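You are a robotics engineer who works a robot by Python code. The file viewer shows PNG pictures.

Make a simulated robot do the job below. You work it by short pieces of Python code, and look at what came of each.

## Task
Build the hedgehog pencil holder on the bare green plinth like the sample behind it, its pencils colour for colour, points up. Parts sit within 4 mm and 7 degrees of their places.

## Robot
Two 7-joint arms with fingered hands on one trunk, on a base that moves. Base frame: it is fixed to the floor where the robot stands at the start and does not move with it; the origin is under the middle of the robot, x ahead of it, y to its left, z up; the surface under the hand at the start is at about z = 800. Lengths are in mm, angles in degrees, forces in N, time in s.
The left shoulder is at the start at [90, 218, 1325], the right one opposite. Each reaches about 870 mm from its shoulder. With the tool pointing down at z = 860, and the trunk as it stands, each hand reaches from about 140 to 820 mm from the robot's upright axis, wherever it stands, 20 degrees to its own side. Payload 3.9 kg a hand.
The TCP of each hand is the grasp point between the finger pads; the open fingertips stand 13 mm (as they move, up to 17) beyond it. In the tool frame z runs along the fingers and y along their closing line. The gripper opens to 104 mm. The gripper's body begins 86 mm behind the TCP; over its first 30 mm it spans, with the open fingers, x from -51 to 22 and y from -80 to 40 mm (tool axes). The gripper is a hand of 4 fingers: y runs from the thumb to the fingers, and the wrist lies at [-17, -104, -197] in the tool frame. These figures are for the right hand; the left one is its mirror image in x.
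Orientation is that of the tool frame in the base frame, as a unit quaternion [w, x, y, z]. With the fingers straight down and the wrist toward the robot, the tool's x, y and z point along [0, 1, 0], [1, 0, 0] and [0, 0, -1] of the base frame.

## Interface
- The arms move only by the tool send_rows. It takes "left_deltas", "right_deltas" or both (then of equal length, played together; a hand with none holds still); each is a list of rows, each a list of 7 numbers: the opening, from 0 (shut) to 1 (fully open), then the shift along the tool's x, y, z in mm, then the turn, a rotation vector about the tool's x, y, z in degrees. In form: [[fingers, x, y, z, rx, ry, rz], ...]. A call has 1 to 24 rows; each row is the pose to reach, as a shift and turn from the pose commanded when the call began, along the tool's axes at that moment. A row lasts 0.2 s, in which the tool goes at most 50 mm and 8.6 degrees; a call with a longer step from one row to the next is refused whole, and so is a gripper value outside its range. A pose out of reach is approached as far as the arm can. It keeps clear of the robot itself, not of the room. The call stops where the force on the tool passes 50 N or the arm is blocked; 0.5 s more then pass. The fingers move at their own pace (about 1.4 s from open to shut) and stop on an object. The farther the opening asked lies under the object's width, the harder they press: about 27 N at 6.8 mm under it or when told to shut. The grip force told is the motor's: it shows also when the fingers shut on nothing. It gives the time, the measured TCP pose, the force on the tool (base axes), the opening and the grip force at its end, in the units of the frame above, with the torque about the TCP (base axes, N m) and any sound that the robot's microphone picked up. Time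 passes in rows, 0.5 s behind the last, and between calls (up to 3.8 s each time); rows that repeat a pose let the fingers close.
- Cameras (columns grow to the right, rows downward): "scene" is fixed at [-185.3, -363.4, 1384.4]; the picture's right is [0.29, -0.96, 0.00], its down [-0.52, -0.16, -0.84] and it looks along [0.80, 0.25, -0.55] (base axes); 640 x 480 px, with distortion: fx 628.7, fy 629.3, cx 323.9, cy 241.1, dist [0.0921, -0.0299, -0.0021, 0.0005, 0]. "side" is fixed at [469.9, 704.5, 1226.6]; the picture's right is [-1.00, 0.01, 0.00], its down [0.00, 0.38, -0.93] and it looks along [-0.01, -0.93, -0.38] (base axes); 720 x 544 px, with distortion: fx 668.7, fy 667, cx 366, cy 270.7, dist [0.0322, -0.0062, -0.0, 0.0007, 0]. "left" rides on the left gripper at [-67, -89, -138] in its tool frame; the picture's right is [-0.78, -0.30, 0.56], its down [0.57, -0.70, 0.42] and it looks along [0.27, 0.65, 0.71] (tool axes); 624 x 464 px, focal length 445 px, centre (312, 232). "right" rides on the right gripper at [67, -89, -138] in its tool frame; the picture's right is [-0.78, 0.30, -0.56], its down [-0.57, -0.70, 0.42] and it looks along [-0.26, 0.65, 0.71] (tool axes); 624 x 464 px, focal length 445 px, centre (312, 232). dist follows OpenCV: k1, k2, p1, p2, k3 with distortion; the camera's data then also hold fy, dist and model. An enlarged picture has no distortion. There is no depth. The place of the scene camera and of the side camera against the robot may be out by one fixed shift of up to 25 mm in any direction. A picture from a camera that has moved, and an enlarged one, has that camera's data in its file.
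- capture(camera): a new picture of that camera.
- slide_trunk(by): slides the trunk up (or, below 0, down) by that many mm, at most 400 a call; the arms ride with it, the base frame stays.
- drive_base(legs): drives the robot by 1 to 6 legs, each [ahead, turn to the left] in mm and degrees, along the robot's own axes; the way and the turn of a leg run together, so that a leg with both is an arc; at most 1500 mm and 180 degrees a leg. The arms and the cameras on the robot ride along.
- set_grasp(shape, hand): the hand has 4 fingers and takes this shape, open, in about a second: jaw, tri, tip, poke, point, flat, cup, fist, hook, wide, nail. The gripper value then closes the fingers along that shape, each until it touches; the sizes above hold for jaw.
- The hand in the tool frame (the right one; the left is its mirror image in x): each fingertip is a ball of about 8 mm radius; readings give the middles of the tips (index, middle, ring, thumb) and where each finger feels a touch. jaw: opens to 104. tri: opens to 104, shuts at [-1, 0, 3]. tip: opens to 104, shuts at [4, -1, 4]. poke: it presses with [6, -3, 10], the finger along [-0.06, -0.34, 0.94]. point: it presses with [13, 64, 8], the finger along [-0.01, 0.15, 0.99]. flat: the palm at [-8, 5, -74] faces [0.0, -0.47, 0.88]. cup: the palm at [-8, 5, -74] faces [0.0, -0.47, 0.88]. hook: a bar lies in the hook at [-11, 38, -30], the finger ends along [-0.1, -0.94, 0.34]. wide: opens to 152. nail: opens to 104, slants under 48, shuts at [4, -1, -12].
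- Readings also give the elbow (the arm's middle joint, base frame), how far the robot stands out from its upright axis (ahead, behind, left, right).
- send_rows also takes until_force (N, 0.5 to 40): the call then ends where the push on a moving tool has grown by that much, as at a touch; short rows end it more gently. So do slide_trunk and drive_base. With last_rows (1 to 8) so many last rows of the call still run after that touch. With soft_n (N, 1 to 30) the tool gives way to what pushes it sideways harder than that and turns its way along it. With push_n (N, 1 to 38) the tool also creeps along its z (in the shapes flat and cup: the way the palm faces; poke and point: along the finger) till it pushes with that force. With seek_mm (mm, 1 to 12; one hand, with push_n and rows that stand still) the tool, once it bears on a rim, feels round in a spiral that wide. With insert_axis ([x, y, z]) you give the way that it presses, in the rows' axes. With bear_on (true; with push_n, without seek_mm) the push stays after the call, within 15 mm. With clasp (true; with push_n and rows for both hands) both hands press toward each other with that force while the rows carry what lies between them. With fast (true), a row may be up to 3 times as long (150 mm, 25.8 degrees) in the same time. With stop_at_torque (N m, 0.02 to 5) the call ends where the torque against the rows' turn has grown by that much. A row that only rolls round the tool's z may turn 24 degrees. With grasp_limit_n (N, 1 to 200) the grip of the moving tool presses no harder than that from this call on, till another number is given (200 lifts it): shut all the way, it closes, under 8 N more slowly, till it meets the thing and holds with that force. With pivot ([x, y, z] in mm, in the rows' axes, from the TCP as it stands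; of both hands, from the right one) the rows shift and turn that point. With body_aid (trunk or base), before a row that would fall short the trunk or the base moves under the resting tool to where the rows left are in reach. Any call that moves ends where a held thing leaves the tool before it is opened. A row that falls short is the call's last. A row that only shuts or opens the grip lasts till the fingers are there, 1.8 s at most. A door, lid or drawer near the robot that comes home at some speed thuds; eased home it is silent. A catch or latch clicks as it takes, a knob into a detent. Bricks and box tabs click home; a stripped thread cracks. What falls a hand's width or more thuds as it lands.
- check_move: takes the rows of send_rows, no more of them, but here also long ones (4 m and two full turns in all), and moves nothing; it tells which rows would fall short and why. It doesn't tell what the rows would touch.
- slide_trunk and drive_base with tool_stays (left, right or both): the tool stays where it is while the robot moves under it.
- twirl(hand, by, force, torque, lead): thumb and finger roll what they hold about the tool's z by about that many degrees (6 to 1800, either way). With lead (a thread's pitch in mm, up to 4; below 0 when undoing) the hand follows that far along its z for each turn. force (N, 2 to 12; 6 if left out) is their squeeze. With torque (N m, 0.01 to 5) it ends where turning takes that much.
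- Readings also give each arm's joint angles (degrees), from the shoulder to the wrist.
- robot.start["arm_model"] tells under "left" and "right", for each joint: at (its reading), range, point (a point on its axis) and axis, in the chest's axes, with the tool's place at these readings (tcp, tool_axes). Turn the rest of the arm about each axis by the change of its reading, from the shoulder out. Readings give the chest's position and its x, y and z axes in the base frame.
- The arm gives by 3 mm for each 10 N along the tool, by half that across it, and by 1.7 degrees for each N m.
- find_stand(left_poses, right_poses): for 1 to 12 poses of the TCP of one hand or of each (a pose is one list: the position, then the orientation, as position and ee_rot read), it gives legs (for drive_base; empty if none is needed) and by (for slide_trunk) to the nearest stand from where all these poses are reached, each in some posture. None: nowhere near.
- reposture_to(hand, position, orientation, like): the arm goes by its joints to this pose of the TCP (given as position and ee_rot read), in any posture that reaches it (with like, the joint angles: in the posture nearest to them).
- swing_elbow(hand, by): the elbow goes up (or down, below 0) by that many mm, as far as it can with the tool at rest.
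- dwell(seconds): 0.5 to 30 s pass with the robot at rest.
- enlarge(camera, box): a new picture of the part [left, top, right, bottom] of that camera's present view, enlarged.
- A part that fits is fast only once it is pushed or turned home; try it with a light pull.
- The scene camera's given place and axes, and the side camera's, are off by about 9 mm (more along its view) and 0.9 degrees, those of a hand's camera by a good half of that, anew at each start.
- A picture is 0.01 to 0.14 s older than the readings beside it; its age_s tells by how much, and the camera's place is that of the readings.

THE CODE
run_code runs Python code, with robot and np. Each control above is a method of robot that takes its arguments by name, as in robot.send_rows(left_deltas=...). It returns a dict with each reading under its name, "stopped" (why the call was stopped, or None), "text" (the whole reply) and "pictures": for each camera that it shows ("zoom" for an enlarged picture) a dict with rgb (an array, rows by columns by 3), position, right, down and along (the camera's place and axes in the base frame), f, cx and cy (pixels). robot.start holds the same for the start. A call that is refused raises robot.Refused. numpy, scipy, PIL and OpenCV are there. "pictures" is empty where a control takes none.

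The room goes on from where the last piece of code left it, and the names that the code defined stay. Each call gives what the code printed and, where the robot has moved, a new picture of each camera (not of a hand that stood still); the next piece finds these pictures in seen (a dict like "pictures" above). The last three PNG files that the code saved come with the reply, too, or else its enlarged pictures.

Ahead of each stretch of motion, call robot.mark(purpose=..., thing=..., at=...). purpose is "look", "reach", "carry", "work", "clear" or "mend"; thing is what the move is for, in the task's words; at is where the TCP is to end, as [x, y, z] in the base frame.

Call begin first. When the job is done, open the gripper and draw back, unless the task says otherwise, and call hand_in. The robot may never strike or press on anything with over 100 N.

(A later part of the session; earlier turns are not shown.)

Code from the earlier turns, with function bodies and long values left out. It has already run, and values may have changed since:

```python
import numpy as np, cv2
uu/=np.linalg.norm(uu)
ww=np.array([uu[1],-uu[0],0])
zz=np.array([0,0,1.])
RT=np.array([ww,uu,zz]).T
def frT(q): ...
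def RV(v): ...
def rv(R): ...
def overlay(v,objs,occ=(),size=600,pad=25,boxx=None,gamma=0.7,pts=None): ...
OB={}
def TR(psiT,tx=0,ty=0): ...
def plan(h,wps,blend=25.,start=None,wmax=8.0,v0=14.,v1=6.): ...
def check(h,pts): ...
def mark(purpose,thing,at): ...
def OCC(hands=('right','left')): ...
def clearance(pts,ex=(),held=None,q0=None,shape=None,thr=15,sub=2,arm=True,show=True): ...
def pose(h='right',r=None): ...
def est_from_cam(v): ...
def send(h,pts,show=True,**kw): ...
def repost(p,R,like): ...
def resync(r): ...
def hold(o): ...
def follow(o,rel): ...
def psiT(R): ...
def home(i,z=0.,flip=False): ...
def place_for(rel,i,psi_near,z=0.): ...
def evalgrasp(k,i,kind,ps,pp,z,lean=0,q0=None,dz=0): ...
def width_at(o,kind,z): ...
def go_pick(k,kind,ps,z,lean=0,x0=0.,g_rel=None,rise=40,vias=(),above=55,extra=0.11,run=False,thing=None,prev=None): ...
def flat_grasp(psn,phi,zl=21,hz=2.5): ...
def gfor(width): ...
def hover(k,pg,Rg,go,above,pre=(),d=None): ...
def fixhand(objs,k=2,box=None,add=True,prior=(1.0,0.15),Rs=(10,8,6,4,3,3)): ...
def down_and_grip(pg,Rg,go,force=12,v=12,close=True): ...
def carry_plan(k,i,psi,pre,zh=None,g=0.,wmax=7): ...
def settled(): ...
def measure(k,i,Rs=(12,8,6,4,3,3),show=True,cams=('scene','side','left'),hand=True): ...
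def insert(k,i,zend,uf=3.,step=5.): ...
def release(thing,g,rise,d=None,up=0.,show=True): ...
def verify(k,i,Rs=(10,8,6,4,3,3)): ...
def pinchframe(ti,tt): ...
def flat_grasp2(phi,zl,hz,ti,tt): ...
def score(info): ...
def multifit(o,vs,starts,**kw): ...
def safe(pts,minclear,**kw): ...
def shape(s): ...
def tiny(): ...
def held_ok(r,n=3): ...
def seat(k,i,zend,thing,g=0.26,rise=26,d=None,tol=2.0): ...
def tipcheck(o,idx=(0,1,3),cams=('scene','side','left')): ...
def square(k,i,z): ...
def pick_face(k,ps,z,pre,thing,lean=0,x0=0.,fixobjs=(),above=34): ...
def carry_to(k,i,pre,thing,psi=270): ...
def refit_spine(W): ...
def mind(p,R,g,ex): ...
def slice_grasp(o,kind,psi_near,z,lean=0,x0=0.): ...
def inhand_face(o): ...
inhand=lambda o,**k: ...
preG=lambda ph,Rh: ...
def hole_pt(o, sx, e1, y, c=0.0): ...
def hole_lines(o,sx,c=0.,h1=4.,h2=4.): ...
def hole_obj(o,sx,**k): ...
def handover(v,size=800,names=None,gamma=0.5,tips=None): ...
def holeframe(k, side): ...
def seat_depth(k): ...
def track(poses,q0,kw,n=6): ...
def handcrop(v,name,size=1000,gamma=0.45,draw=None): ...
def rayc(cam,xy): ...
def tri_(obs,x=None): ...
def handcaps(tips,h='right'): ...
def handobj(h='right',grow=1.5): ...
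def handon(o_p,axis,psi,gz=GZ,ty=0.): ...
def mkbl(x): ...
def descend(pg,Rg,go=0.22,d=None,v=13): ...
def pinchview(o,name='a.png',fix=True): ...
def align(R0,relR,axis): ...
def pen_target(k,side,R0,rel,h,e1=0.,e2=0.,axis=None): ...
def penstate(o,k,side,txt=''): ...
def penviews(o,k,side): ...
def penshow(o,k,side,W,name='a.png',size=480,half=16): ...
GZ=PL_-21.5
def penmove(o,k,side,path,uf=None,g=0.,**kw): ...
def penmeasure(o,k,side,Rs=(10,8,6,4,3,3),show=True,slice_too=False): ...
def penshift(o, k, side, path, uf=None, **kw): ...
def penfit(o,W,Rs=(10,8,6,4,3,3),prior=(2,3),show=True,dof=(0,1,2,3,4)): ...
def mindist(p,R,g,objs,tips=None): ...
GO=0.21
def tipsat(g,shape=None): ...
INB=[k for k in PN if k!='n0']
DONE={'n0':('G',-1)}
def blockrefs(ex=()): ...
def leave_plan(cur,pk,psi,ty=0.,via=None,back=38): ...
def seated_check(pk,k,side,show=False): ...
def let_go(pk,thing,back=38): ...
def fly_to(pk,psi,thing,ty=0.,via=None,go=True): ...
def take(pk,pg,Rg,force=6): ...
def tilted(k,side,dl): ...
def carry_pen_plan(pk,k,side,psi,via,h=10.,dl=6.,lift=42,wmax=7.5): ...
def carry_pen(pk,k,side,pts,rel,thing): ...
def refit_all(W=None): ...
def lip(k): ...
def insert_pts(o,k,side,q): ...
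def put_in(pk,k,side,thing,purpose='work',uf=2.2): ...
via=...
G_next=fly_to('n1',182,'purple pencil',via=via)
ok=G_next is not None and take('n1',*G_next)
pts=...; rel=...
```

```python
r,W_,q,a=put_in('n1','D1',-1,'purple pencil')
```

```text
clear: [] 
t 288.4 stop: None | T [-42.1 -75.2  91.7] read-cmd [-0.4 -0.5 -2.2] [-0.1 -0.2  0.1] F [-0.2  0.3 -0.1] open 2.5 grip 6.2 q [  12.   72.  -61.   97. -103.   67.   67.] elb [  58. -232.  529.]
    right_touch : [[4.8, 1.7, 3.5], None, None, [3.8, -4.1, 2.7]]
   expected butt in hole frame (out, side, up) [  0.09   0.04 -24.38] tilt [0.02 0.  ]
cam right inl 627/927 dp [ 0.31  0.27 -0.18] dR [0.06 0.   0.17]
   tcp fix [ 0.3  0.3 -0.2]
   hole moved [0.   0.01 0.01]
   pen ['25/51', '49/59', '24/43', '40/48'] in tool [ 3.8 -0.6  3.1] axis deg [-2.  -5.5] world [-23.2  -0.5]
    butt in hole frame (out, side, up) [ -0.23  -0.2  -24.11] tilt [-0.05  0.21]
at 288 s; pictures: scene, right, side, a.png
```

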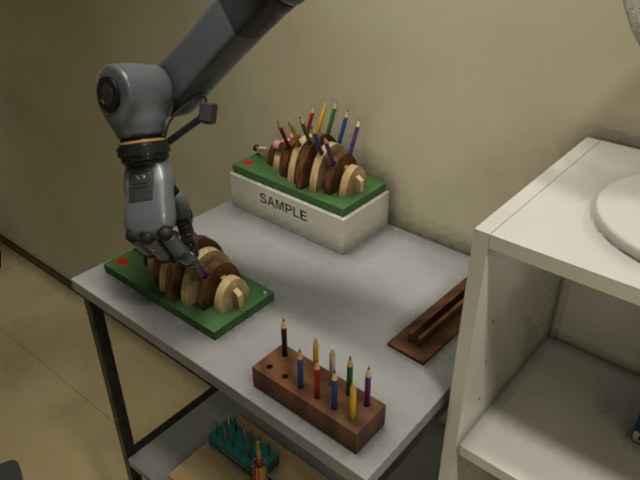

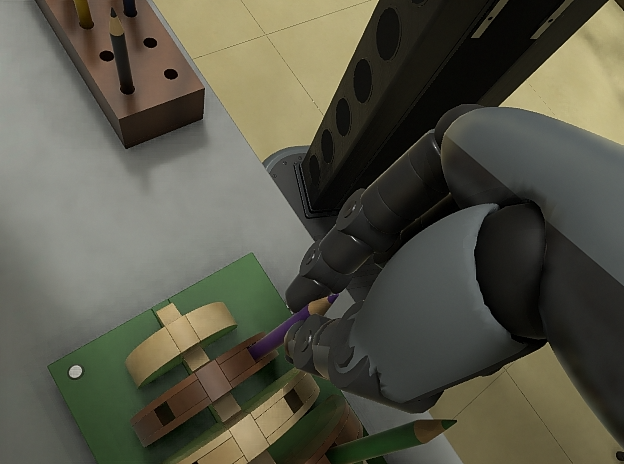

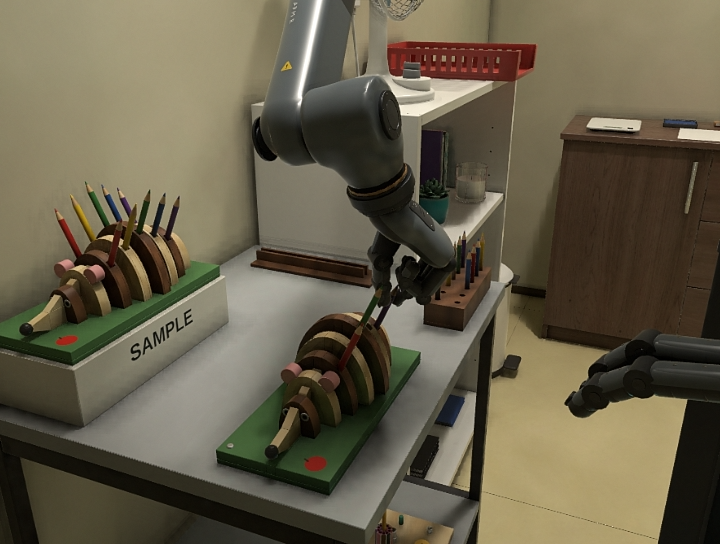

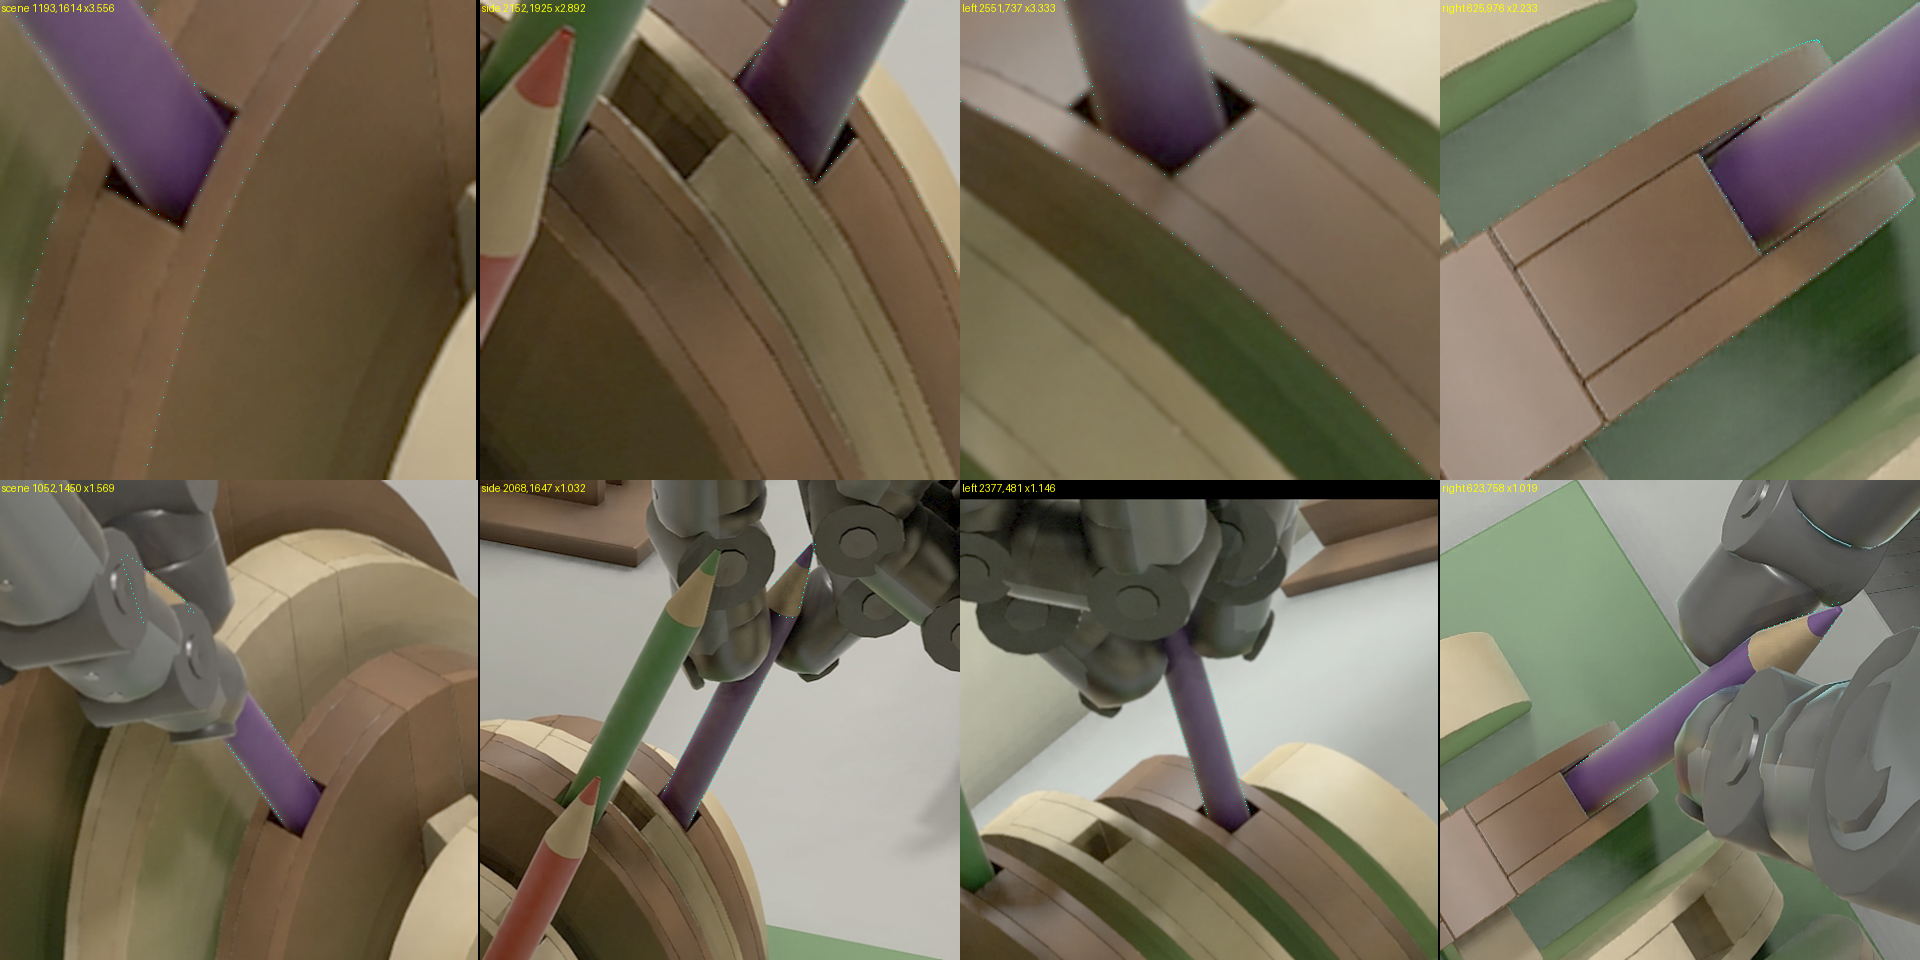

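```python
DONE['n1']=('D1',-1); ok=False
if let_go('n1','purple pencil'):
    G_next=fly_to('n2',214,'blue pencil',via=lambda p,R,pg,Rg:[(p+zz*6-uu*40-ww*4,R@RV(0.25*rv(R.T@Rg)),GO)])
    ok=G_next is not None and take('n2',*G_next)
if ok: pts,rel=carry_pen_plan('n2','L2',1,335,[([-70,-286,62],218,0,34),([-58,-255,96],235,3,44),([10,-160,92],285,12,44),([40,-78,88],330,18,36)],wmax=8.2)
```

```text
t 290.7 stop: None | T [-57.1 -75.3 126.2] read-cmd [ 1.1 -1.5 -0.4] [-0.1 -0.2 -0. ] F [ 0.4 -0.9 -0.1] open 21.8 grip 0.1 q [  12.   76.  -60.  105. -103.   69.   71.] elb [  64. -235.  547.]
   n1 ['62/84', '89/96', '78/95'] depth wanted 24.0: butt in hole frame (out, side, up) [ -0.03   0.66 -24.08] tilt [ 1.09 -1.09]
9 rows every row is in reach
clear: [(15.0, 'n1', 't2', 0), (17.5, 'n2', 't2', 8), (17.9, 'n3', 'i2', 8), (18.2, 'f2', 't2', 8)] margin 35 q [-16.  91. -65. 100. -73.  47.  19.] elbT [  50. -315.  614.]
t 293.0 stop: None | T [ -75.2 -300.1  100.9] read-cmd [-0.4 -2.6 -0.9] [-0.1 -0.3  0.1] F [ 0.4 -0.   0. ] open 21.8 grip 0.1 q [-17.  91. -64. 100. -74.  47.  19.] elb [  49. -316.  615.]
cam right inl 814/1017 dp [-1.17 -1.21  0.46] dR [ 0.09 -0.17 -0.04]
   tcp fix [-0.79 -0.92  0.11]
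   tips [[7.6, 17.9, 3.6], [-11.5, -4.2, -46.8], [-29.9, -6.7, -54.0], [0.0, -20.9, 3.1]] to go [  0.9   1.7 -39.8]
clear: [(5.6, 'f2', 'thub2', 1), (6.7, 'n3', 'i2', 1), (6.8, 'n2', 'i2', 1)] 
t 295.0 stop: None | T [ -74.9 -299.3   61.2] read-cmd [1.2 0.  0.3] [-0.3  0.2  0.2] F [-0.2  0.4 -0.3] open 21.8 grip 0.1 q [-14.  82. -66.  91. -75.  49.  18.] elb [  42. -316.  573.]
cam right inl 747/975 dp [ 0.63  1.45 -0.08] dR [-0.27  0.01  0.01]
   tcp fix [ 0.6   0.83 -0.03]
   pencil in tool [4.1 0.  3.2]
t 296.5 stop: None | T [ -74.3 -298.4   61.2] read-cmd [ 0.4 -0.9  0.6] [-0.  -0.1 -0. ] F [ 0.  -0.2 -0.2] open 0.7 grip 5.9 q [-14.  82. -66.  91. -75.  49.  18.] elb [  40. -318.  572.]
    right_touch : [[4.8, 1.6, 4.0], None, None, [2.3, -5.3, 2.8]]
   tips [[7.0, 5.7, 4.1], [-11.1, -3.0, -49.7], [-30.5, -7.2, -58.1], [-2.3, -11.2, 2.1]]
cam right inl 715/914 dp [ 0.03 -0.15  0.17] dR [ 0.01 -0.03 -0.03]
   tcp fix [ 0.11 -0.07  0.1 ]
   pencil grip pt in tool [4.  0.1 3.3] axis [-0.03 -0.08  1.  ]
   pen ['16/23', '45/56', '19/29'] in tool [ 3.9 -1.4  3.2] axis deg [-2.5 -3.6] world [ 1.1 -0. ]
23 rows every row is in reach
clear: [(9.3, 'L2', 'HELD', 20), (15.1, 'G', 'HELD', 20), (15.3, 'f0', 'HELD', 4), (17.4, 'BL', 'HELD', 0), (20.7, 'f2', 'HELD', 0), (21.6, 'n3', 'HELD', 0)] margin 32 q [  12.   88.  -59.  110. -130.   67.  -45.] elbT [  73. -249.  606.]
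   butt [[-72, -301, 4], [-72, -301, 20], [-72, -300, 36], [-70, -289, 57], [-66, -275, 74], [-60, -261, 90], [-51, -245, 96], [-40, -230, 95], [-29, -214, 94], [-18, -199, 93], [-8, -184, 93], [3, -169, 92], [11, -156, 92], [16, -144, 91], [20, -131, 90], [25, -119, 90], [29, -107, 89], [34, -95, 89], [38, -84, 88], [39, -75, 88], [36, -61, 86], [32, -52, 80], [28, -52, 72]]
   joint min [ -16.   85.  -65.   94. -130.   48.  -46.] max [ 12.  98. -58. 112. -74.  79.  23.] step [3. 4. 1. 5. 4. 5. 6.]
at 297 s; pictures: scene, right, side, b.png, c.png, a.png
```

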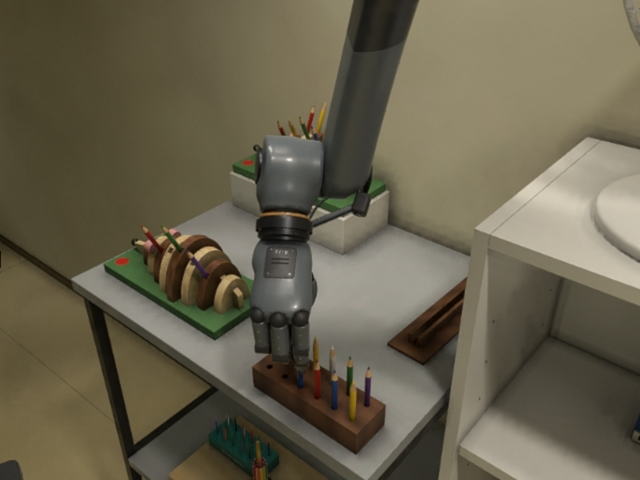

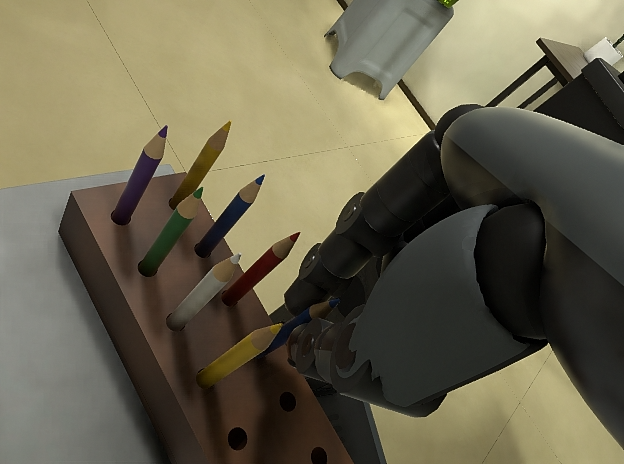

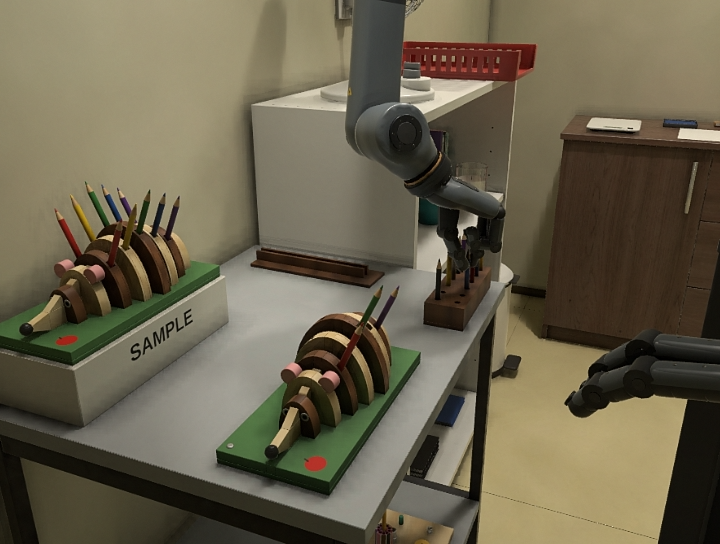

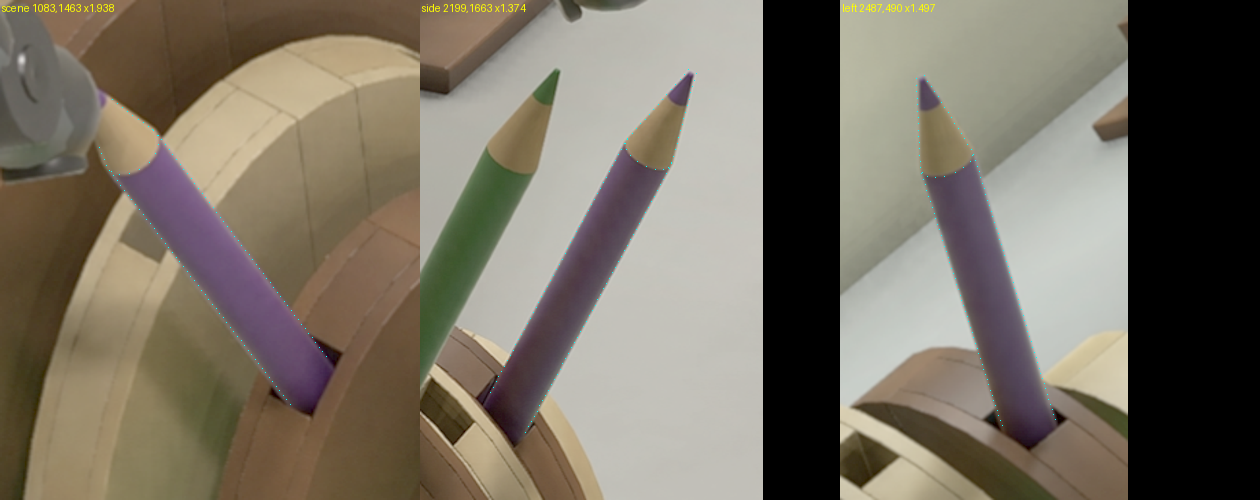

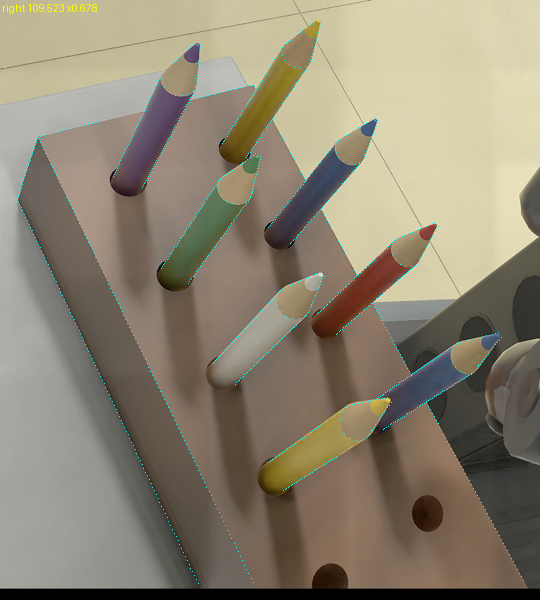

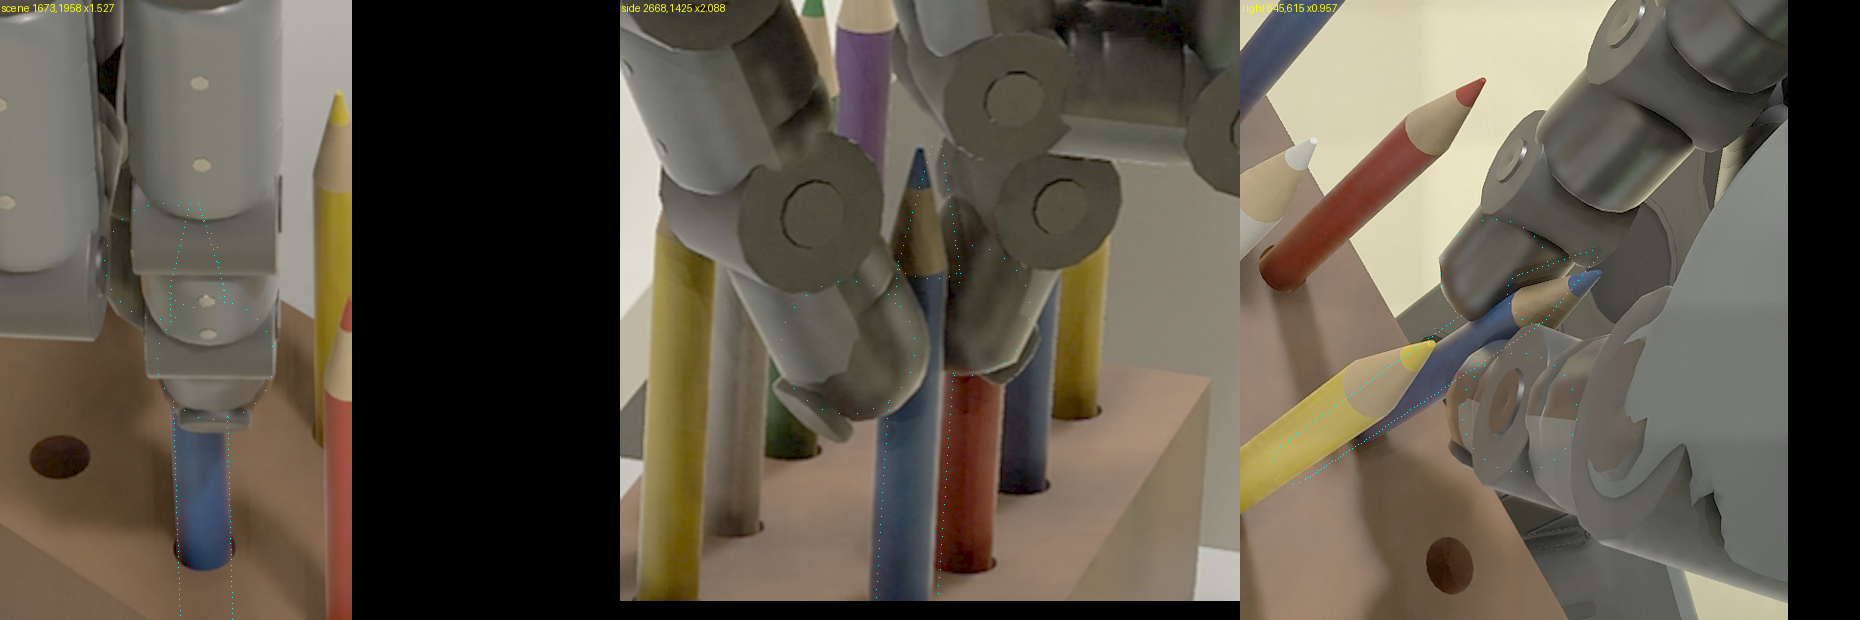

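```python
W_,q,a=carry_pen('n2','L2',1,pts,rel,'blue pencil')
```

```text
t 301.5 stop: None | T [ 49.3 -56.9 137.8] read-cmd [ 0.7 -1.   0.7] [ 0.1  0.2 -0.3] F [-0.3 -0.8 -0.1] open 0.0 grip 5.8 q [  12.   88.  -58.  110. -130.   66.  -45.] elb [  72. -254.  607.]
    right_touch : [[4.8, 1.2, 4.2], None, None, [1.8, -5.6, 4.4]]
   tips [[7.0, 5.7, 4.1], [-11.1, -2.3, -57.2], [-30.4, -4.3, -63.2], [-0.5, -11.0, 3.4]]
cam right inl 748/1182 dp [0.75 0.45 1.26] dR [ 0.3   0.3  -0.21]
   tcp fix [-0.4  1.2  0.7]
   hole moved [-0.11 -0.14  0.1 ]
   pen ['88/99', '81/93', '66/70', '45/88'] in tool [ 3.7 -2.3  3.5] axis deg [-1.9 -4.3] world [18.6 -1.4]
    butt in hole frame (out, side, up) [-1.    2.74 10.19] tilt [-5.11 -1.28]
at 302 s; pictures: scene, right, side, a.png
```

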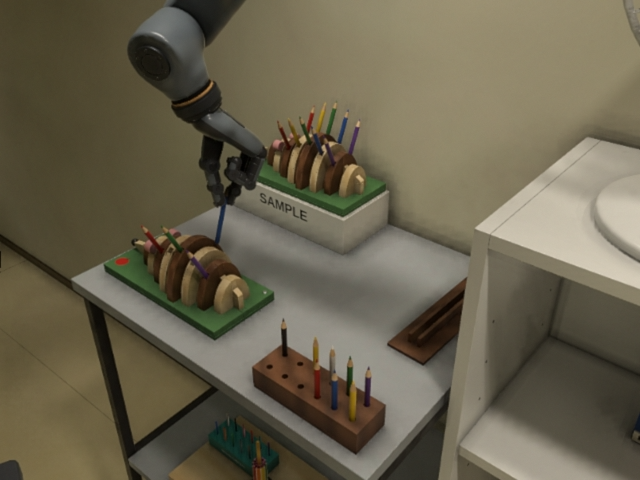

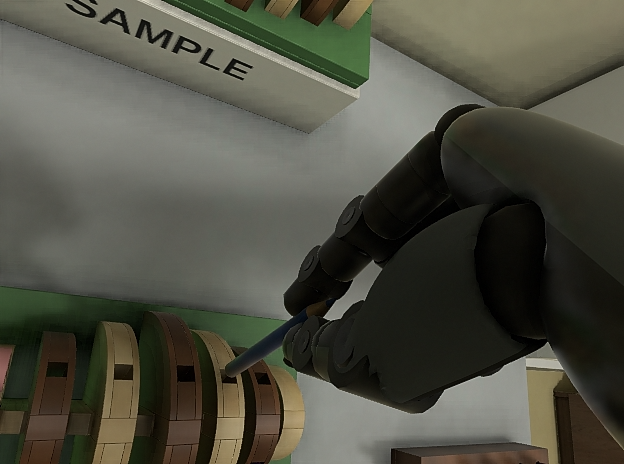

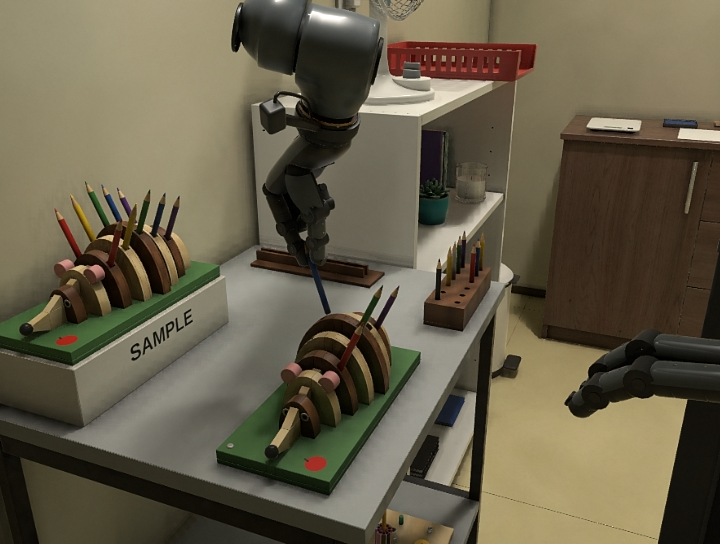

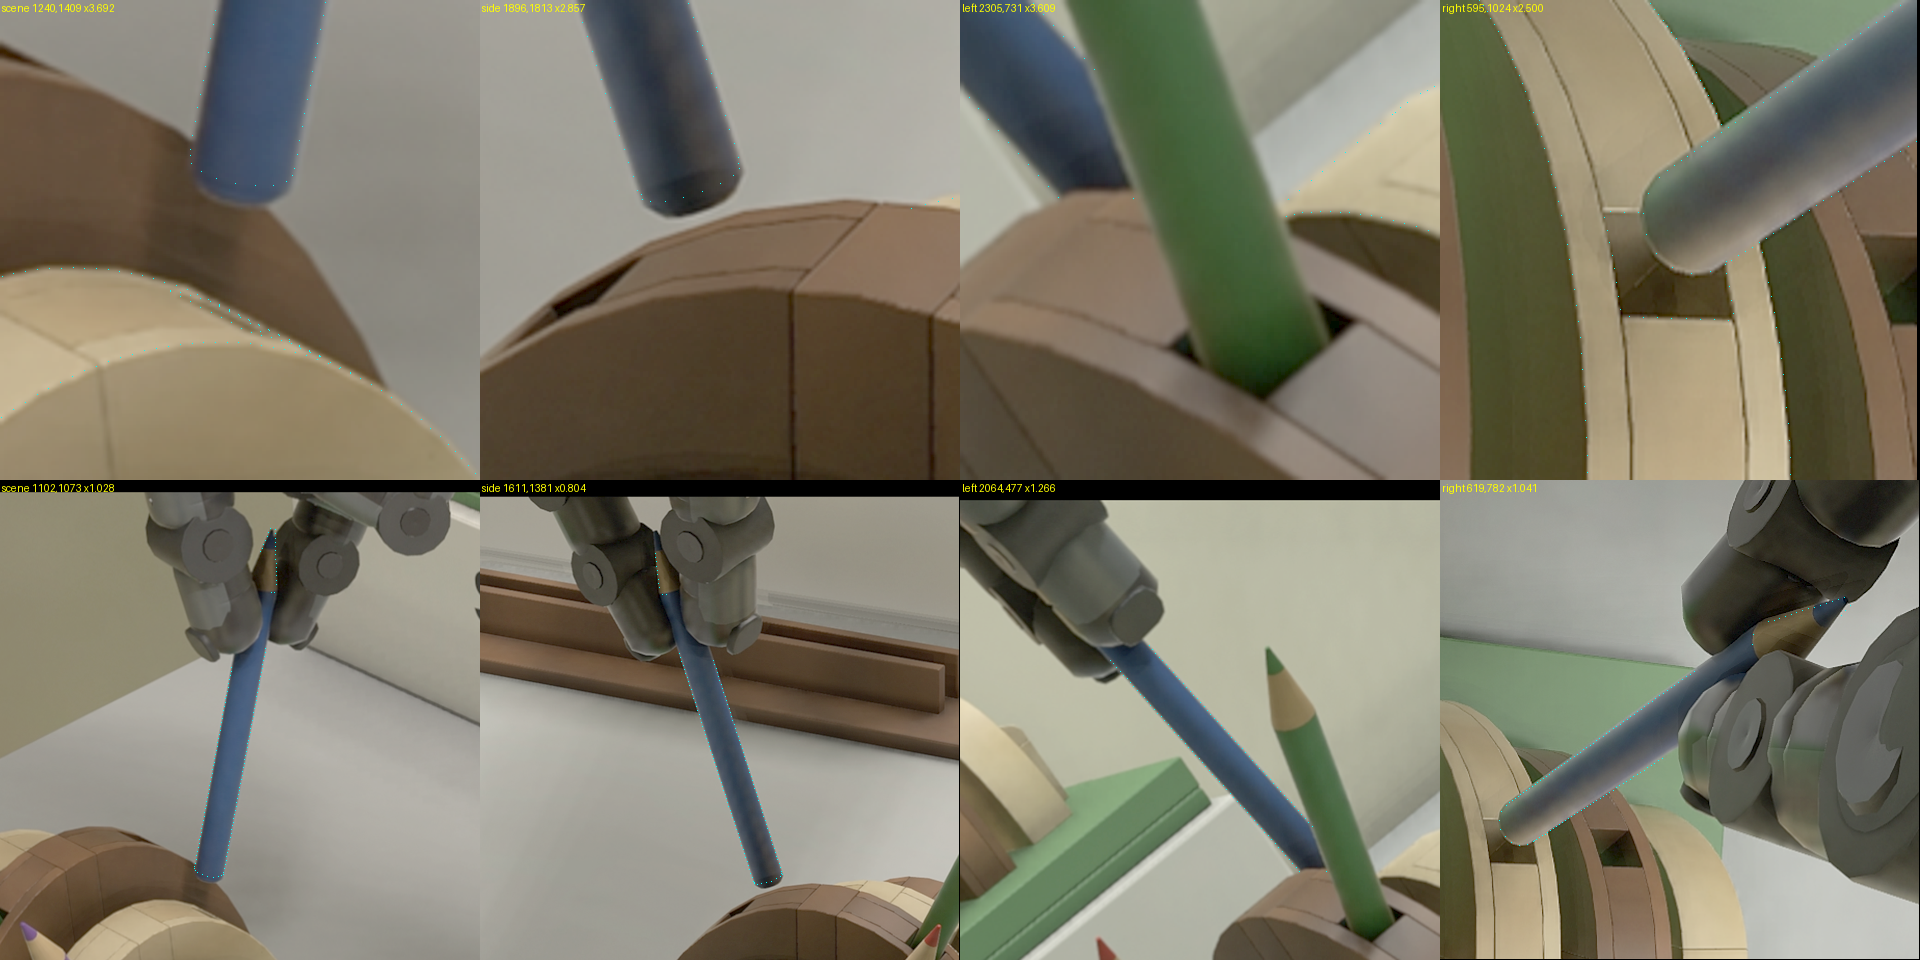

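```python
r,W_,q,a=put_in('n2','L2',1,'blue pencil')
```

```text
clear: [] 
t 305.0 stop: None | T [ 41.  -57.  102.6] read-cmd [ 1.5 -1.2 -0.9] [-0.3 -0.5  0.3] F [0.6 0.6 0.4] open 0.0 grip 6.7 q [  11.   83.  -60.  102. -127.   63.  -52.] elb [  70. -246.  578.]
    right_touch : [[4.6, 1.0, 4.1], None, None, [1.9, -5.4, 2.7]]
   expected butt in hole frame (out, side, up) [  0.2   -0.14 -26.18] tilt [-0.04  0.03]
cam right inl 712/1111 dp [-1.4  -0.38 -0.8 ] dR [-0.04 -0.28  0.28]
   tcp fix [-0.2 -0.5 -0.7]
   hole moved [ 0.04 -0.05 -0.03]
   pen ['58/58', '39/40', '13/19', '26/44'] in tool [ 3.4 -1.9  2.8] axis deg [-1.5 -5.9] world [24.2 -0.9]
    butt in hole frame (out, side, up) [ -0.71   0.04 -26.16] tilt [ 0.94 -0.84]
at 305 s; pictures: scene, right, side, a.png
```

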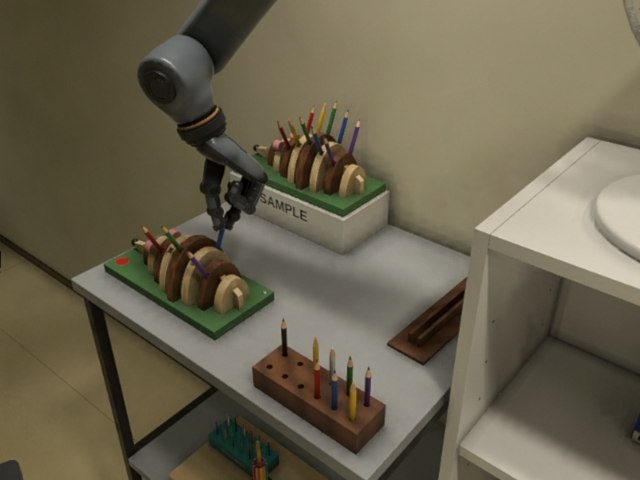

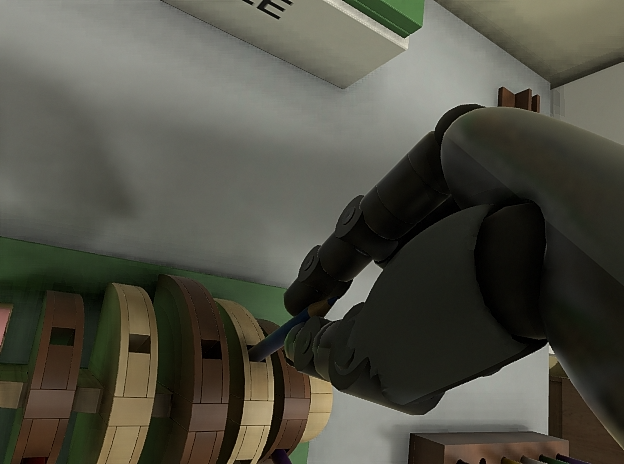

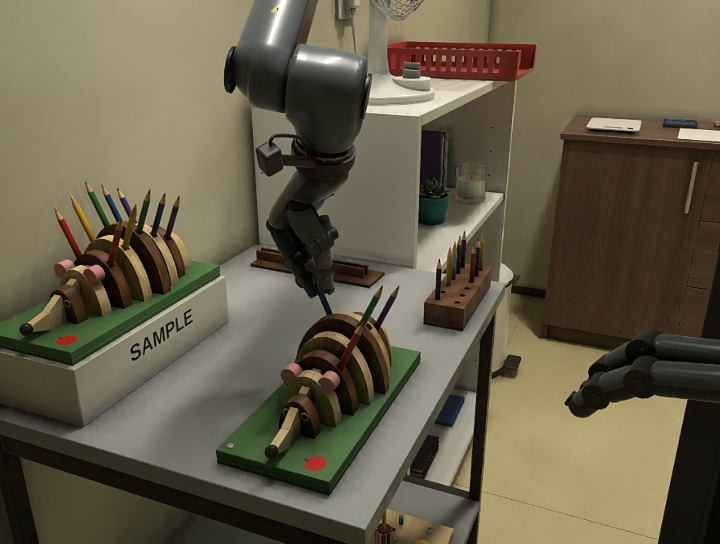

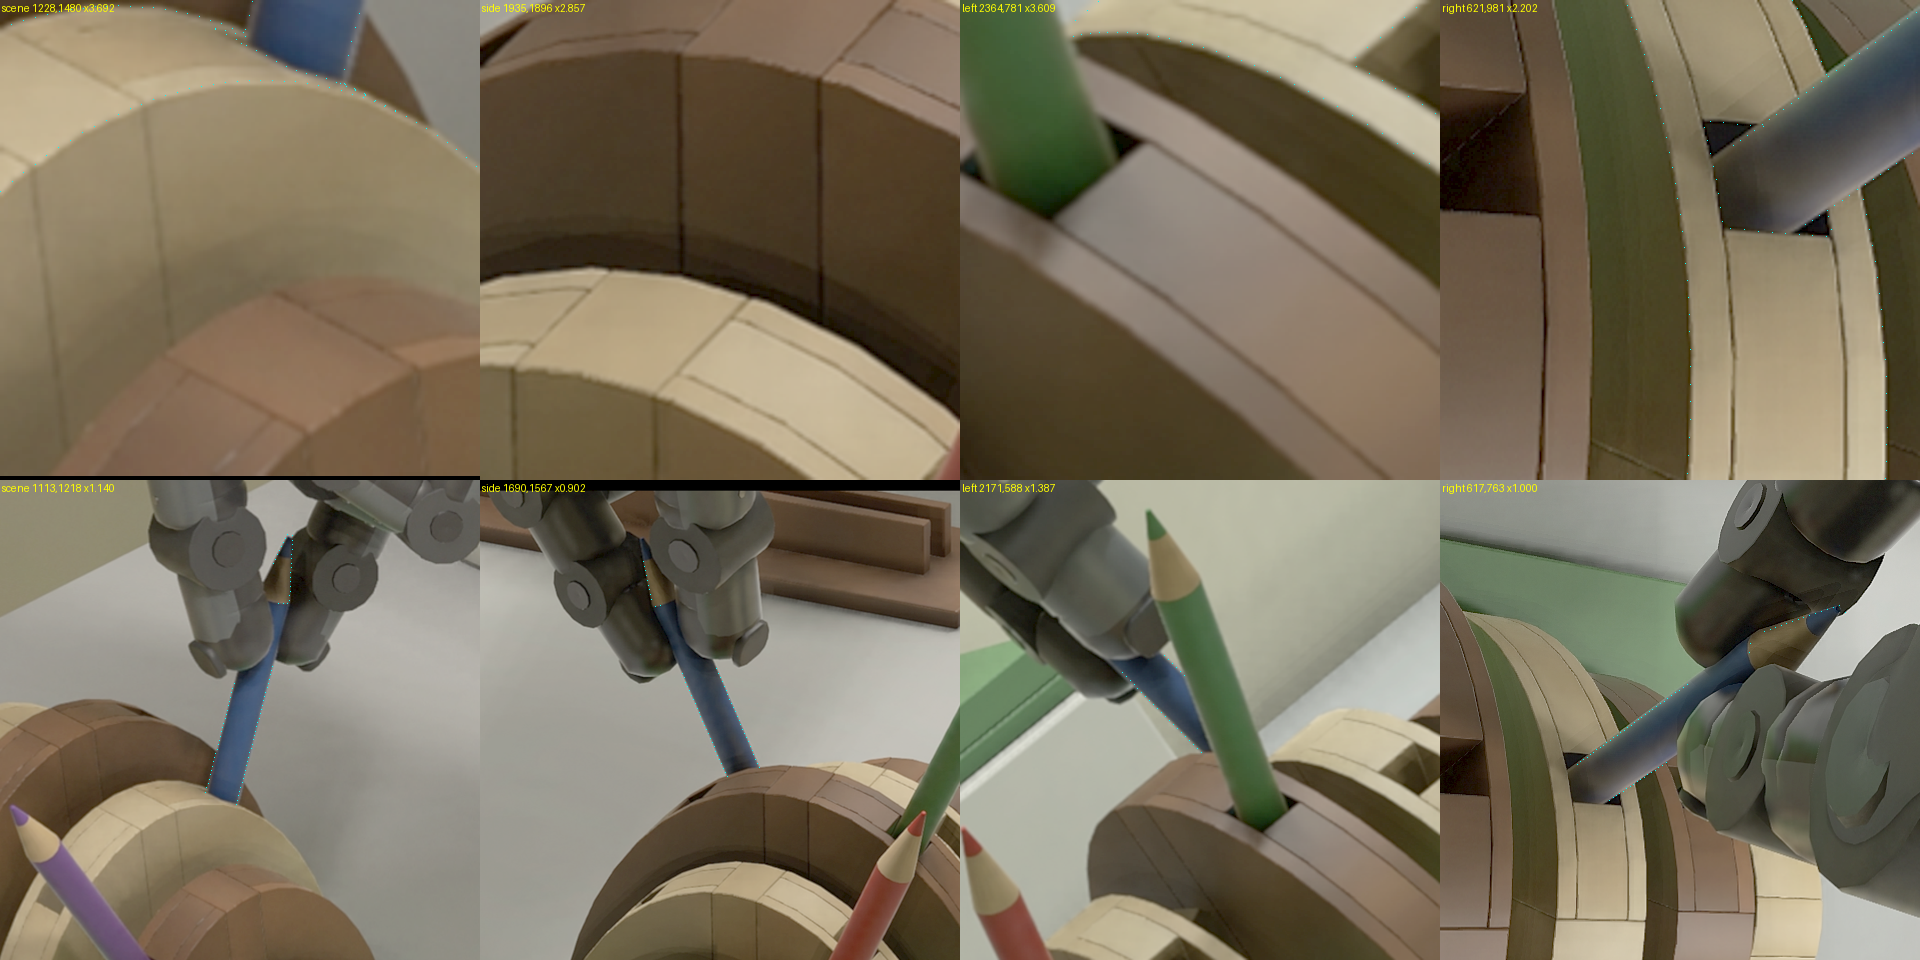

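```python
DONE['n2']=('L2',1); ok=False
def fly_to(pk,psi,thing,ty=0.,via=None,go=True,minclear=12):
    p,R=pose(); pg,Rg=handon(OB[pk].p,zz,psi,GZ,ty)
    via=[(p+zz*10-uu*45,R@RV(0.15*rv(R.T@Rg)),GO)] if via is None else via(p,R,pg,Rg)
    pts=plan('right',via+[(pg+zz*66+uu*22,Rg,GO),(pg+zz*52,Rg,GO,20),(pg+zz*40,Rg,GO,14)],v0=10,blend=12,wmax=8.3)
    c=check('right',pts+[(pg,Rg,GO)]); print(len(pts),'rows',c)
    import io,contextlib; buf=io.StringIO()
    with contextlib.redirect_stdout(buf): clearance(pts,thr=22)
    s=buf.getvalue(); print(s,end=''); near=eval(s[s.index('['):s.index(']')+1])
    if not go or not c.startswith('every') or (near and near[0][0]<minclear): print('NOT FLOWN'); return None
    mark('reach',thing,pg); r=send('right',pts)
    if r['stopped']: return None
    v=fixhand(blockrefs(),k=3,add=False,Rs=(14,10,8,6,4,3,3)); print('   tips',r['right_fingertips'],'to go',((pg-pose()[0])@RT).round(1))
    clearance([(pg+zz*20,Rg,GO),(pg,Rg,GO)],thr=12,arm=False); overlay(v,blockrefs(),OCC(),500,gamma=0.6).save('c.png')
    if np.abs(((pg-pose()[0])@RT)[:2]).max()>4.5 or len(v['obs'][3])<200: print('CHECK FIRST'); return None
    return pg,Rg
if let_go('n2','blue pencil'):
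    G_next=fly_to('f2',178,'yellow pencil',via=lambda p,R,pg,Rg:[(p+zz*10-uu*40-ww*8,TR(305,-8,0),GO),(frT([10,-180,142]),TR(240),GO)])
    ok=G_next is not None and take('f2',*G_next)
if ok: pts,rel=carry_pen_plan('f2','L1',-1,178,[([-36,-294,60],178,0,34),([-18,-250,88],180,0,44),([-45,-150,92],186,-5,44),([-78,-80,92],188,-14,44),([-72,-25,96],184,-18,40),([-52,-5,94],178,-18,24)])
```

```text
t 307.2 stop: None | T [ 56.3 -57.5 136.5] read-cmd [ 0.6  0.4 -0.3] [-0.2 -0.2  0. ] F [0.7 0.6 0.6] open 21.8 grip 0.0 q [  12.   89.  -58.  106. -122.   63.  -54.] elb [  72. -255.  612.]
   n2 ['87/91', '81/84', '49/66'] depth wanted 26.0: butt in hole frame (out, side, up) [  0.03  -0.   -26.13] tilt [ 0.68 -0.62]
24 rows every row is in reach
clear: [(15.6, 'n2', 't2', 0), (17.5, 'f2', 't2', 23)] margin 19 q [-41.  87. -42.  90. -41.  48.  11.] elbT [  23. -361.  619.]
t 312.4 stop: None | T [ -44.5 -298.3  101.4] read-cmd [ 0.7 -0.6  0.6] [-0.3  0.1 -0.3] F [-0.3  0.8  0. ] open 21.8 grip 0.1 q [-40.  87. -44.  90. -40.  47.  10.] elb [  25. -358.  621.]
cam right inl 773/1026 dp [-0.17 -1.47  0.02] dR [-0.16  0.05 -0.19]
   tcp fix [-0.06 -1.51 -0.08]
   tips [[8.0, 17.5, 4.6], [-10.4, -3.2, -46.1], [-30.3, -7.2, -54.3], [0.0, -20.5, 3.7]] to go [ -0.2   1.7 -40.1]
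clear: [(6.8, 'f2', 'i2', 1), (8.4, 'n3', 'ihub2', 1)] 
t 314.4 stop: None | T [ -44.9 -298.    61.1] read-cmd [-1.4  1.  -0.4] [0.1 0.3 0.3] F [ 0.1 -0.3  0.3] open 21.8 grip 0.1 q [-33.  79. -48.  82. -44.  50.  11.] elb [  16. -363.  578.]
cam right inl 736/955 dp [0.43 1.67 0.29] dR [0.01 0.31 0.23]
   tcp fix [-0.53  1.31  0.82]
   pencil in tool [ 5.2 -1.8  3.9]
OFF CENTRE
at 314 s; pictures: scene, right, side, b.png, c.png
```

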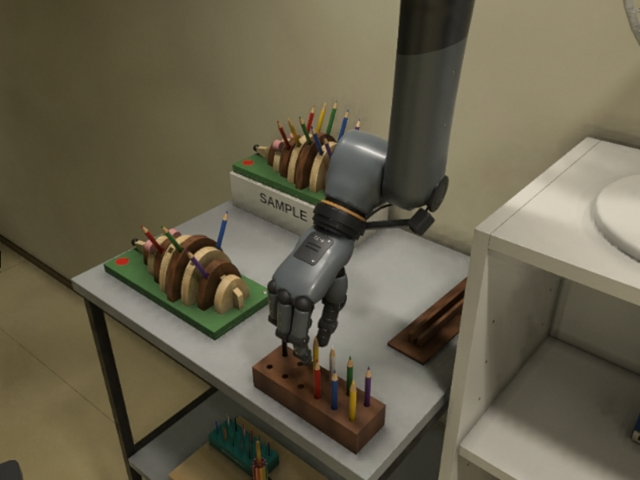

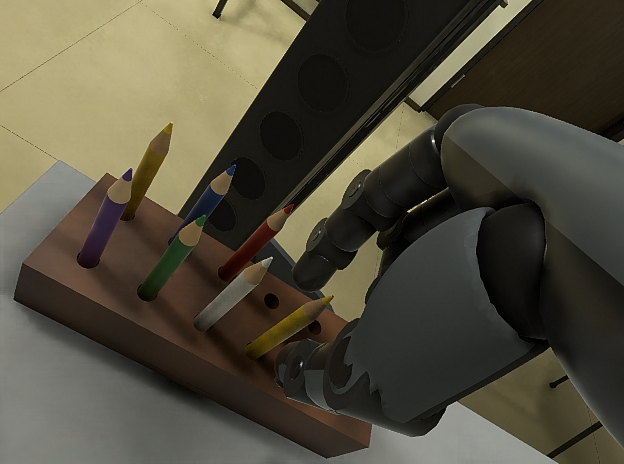

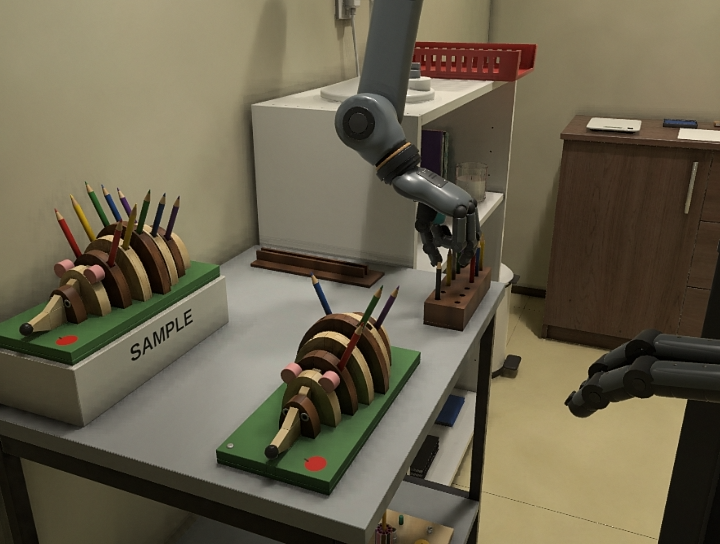

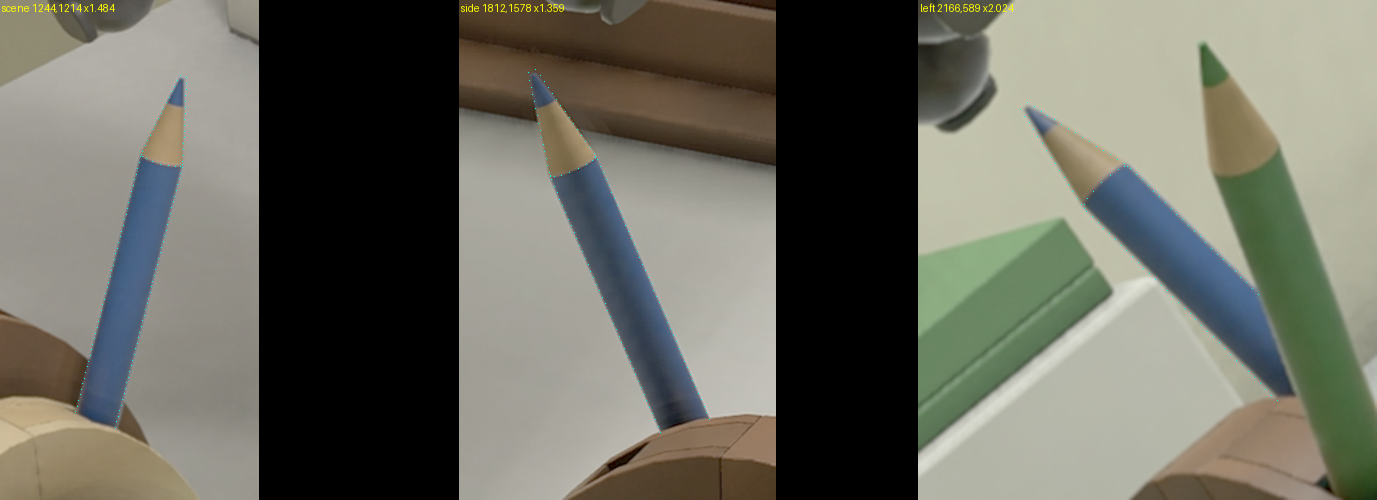

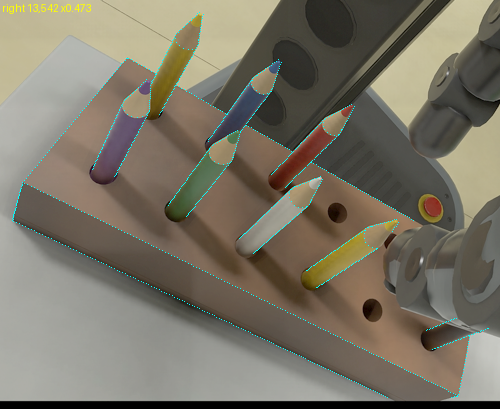

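```python
def close_on(pk,force=6):
    o=OB[pk]; p,R=pose(); c=R.T@(o.W([0,0,GZ])-p); d=c-np.array([3.8,-1.4,3.1]); off=d@np.array([0.92,-0.38,0])
    if np.linalg.norm(d)>3.5: print('FAR OFF'); return False
    rows=[(p+R@d*0.9,R,GO-0.03)] if abs(off)>0.9 or np.linalg.norm(d)>2.2 else []
    rows+=[((rows[0][0] if rows else p),R,0.)]
    r=send('right',rows,grasp_limit_n=force); print('   tips',r['right_fingertips']); t=r.get('right_touch')
    if not(t and t[0] and t[3]): print('no touch'); return False
    INB.remove(pk); W=pinchview(o); penfit(o,W,dof=(0,1,3,4),prior=(1.5,2)); return True
def take(pk,pg,Rg,force=6):
    o=OB[pk]; r=descend(pg,Rg,GO)
    if r['stopped']: return False
    v=fixhand(blockrefs(),k=3,add=False); p,R=pose(); print('   pencil in tool',(R.T@(o.W([0,0,GZ])-p)).round(1)); return close_on(pk,force)
ok=close_on('f2')
if ok: pts,rel=carry_pen_plan('f2','L1',-1,178,[([-36,-294,60],178,0,34),([-18,-250,88],180,0,44),([-45,-150,92],186,-5,44),([-78,-80,92],188,-14,44),([-72,-25,96],184,-18,40),([-52,-5,94],178,-18,24)])
```

```text
t 316.1 stop: None | T [ -45.1 -298.    61.3] read-cmd [0.7 0.1 0.1] [ 0.1 -0.   0. ] F [-0.2  0.1 -0.2] open 5.0 grip 5.8 q [-33.  79. -48.  81. -44.  50.  11.] elb [  14. -360.  576.]
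    right_touch : [[6.1, 2.0, 2.8], None, None, [1.5, -4.0, 2.9]]
   tips [[7.0, 7.3, 3.4], [-10.8, -2.8, -49.9], [-30.9, -7.1, -57.6], [-0.8, -9.0, 2.4]]
cam right inl 650/878 dp [-0.07 -0.3  -0.41] dR [ 0.02 -0.04  0.  ]
   tcp fix [ 0.03 -0.27 -0.47]
   pencil grip pt in tool [ 3.7 -1.4  2.7] axis [-0.03 -0.08  1.  ]
   pen ['16/40', '39/49', '30/48'] in tool [ 3.7 -1.   2.7] axis deg [-1.3 -4.5] world [0.2 0.3]
16 rows every row is in reach
clear: [(8.8, 'L1', 'HELD', 13), (14.3, 'n0', 'i2', 13), (15.5, 'G', 'HELD', 13), (16.2, 'BL', 'HELD', 0), (16.2, 'f0', 'HELD', 3), (18.1, 'f1', 'HELD', 13), (19.6, 'f3', 'HELD', 0)] margin 22 q [  3.  76. -46. 100. -87.  54.  79.] elbT [  58. -259.  547.]
   butt [[-45, -302, 4], [-45, -302, 19], [-44, -302, 34], [-38, -295, 55], [-26, -271, 75], [-22, -233, 89], [-33, -193, 90], [-44, -153, 92], [-61, -116, 92], [-77, -80, 92], [-74, -44, 95], [-67, -20, 95], [-53, -7, 94], [-39, -3, 88], [-32, -3, 80], [-28, -3, 72]]
   joint min [-44.  76. -48.  84. -91.  47.   9.] max [  3.  99. -39. 113. -35.  55.  85.] step [ 9.  5.  3.  4. 13.  3. 16.]
at 316 s; pictures: scene, right, side, a.png
```

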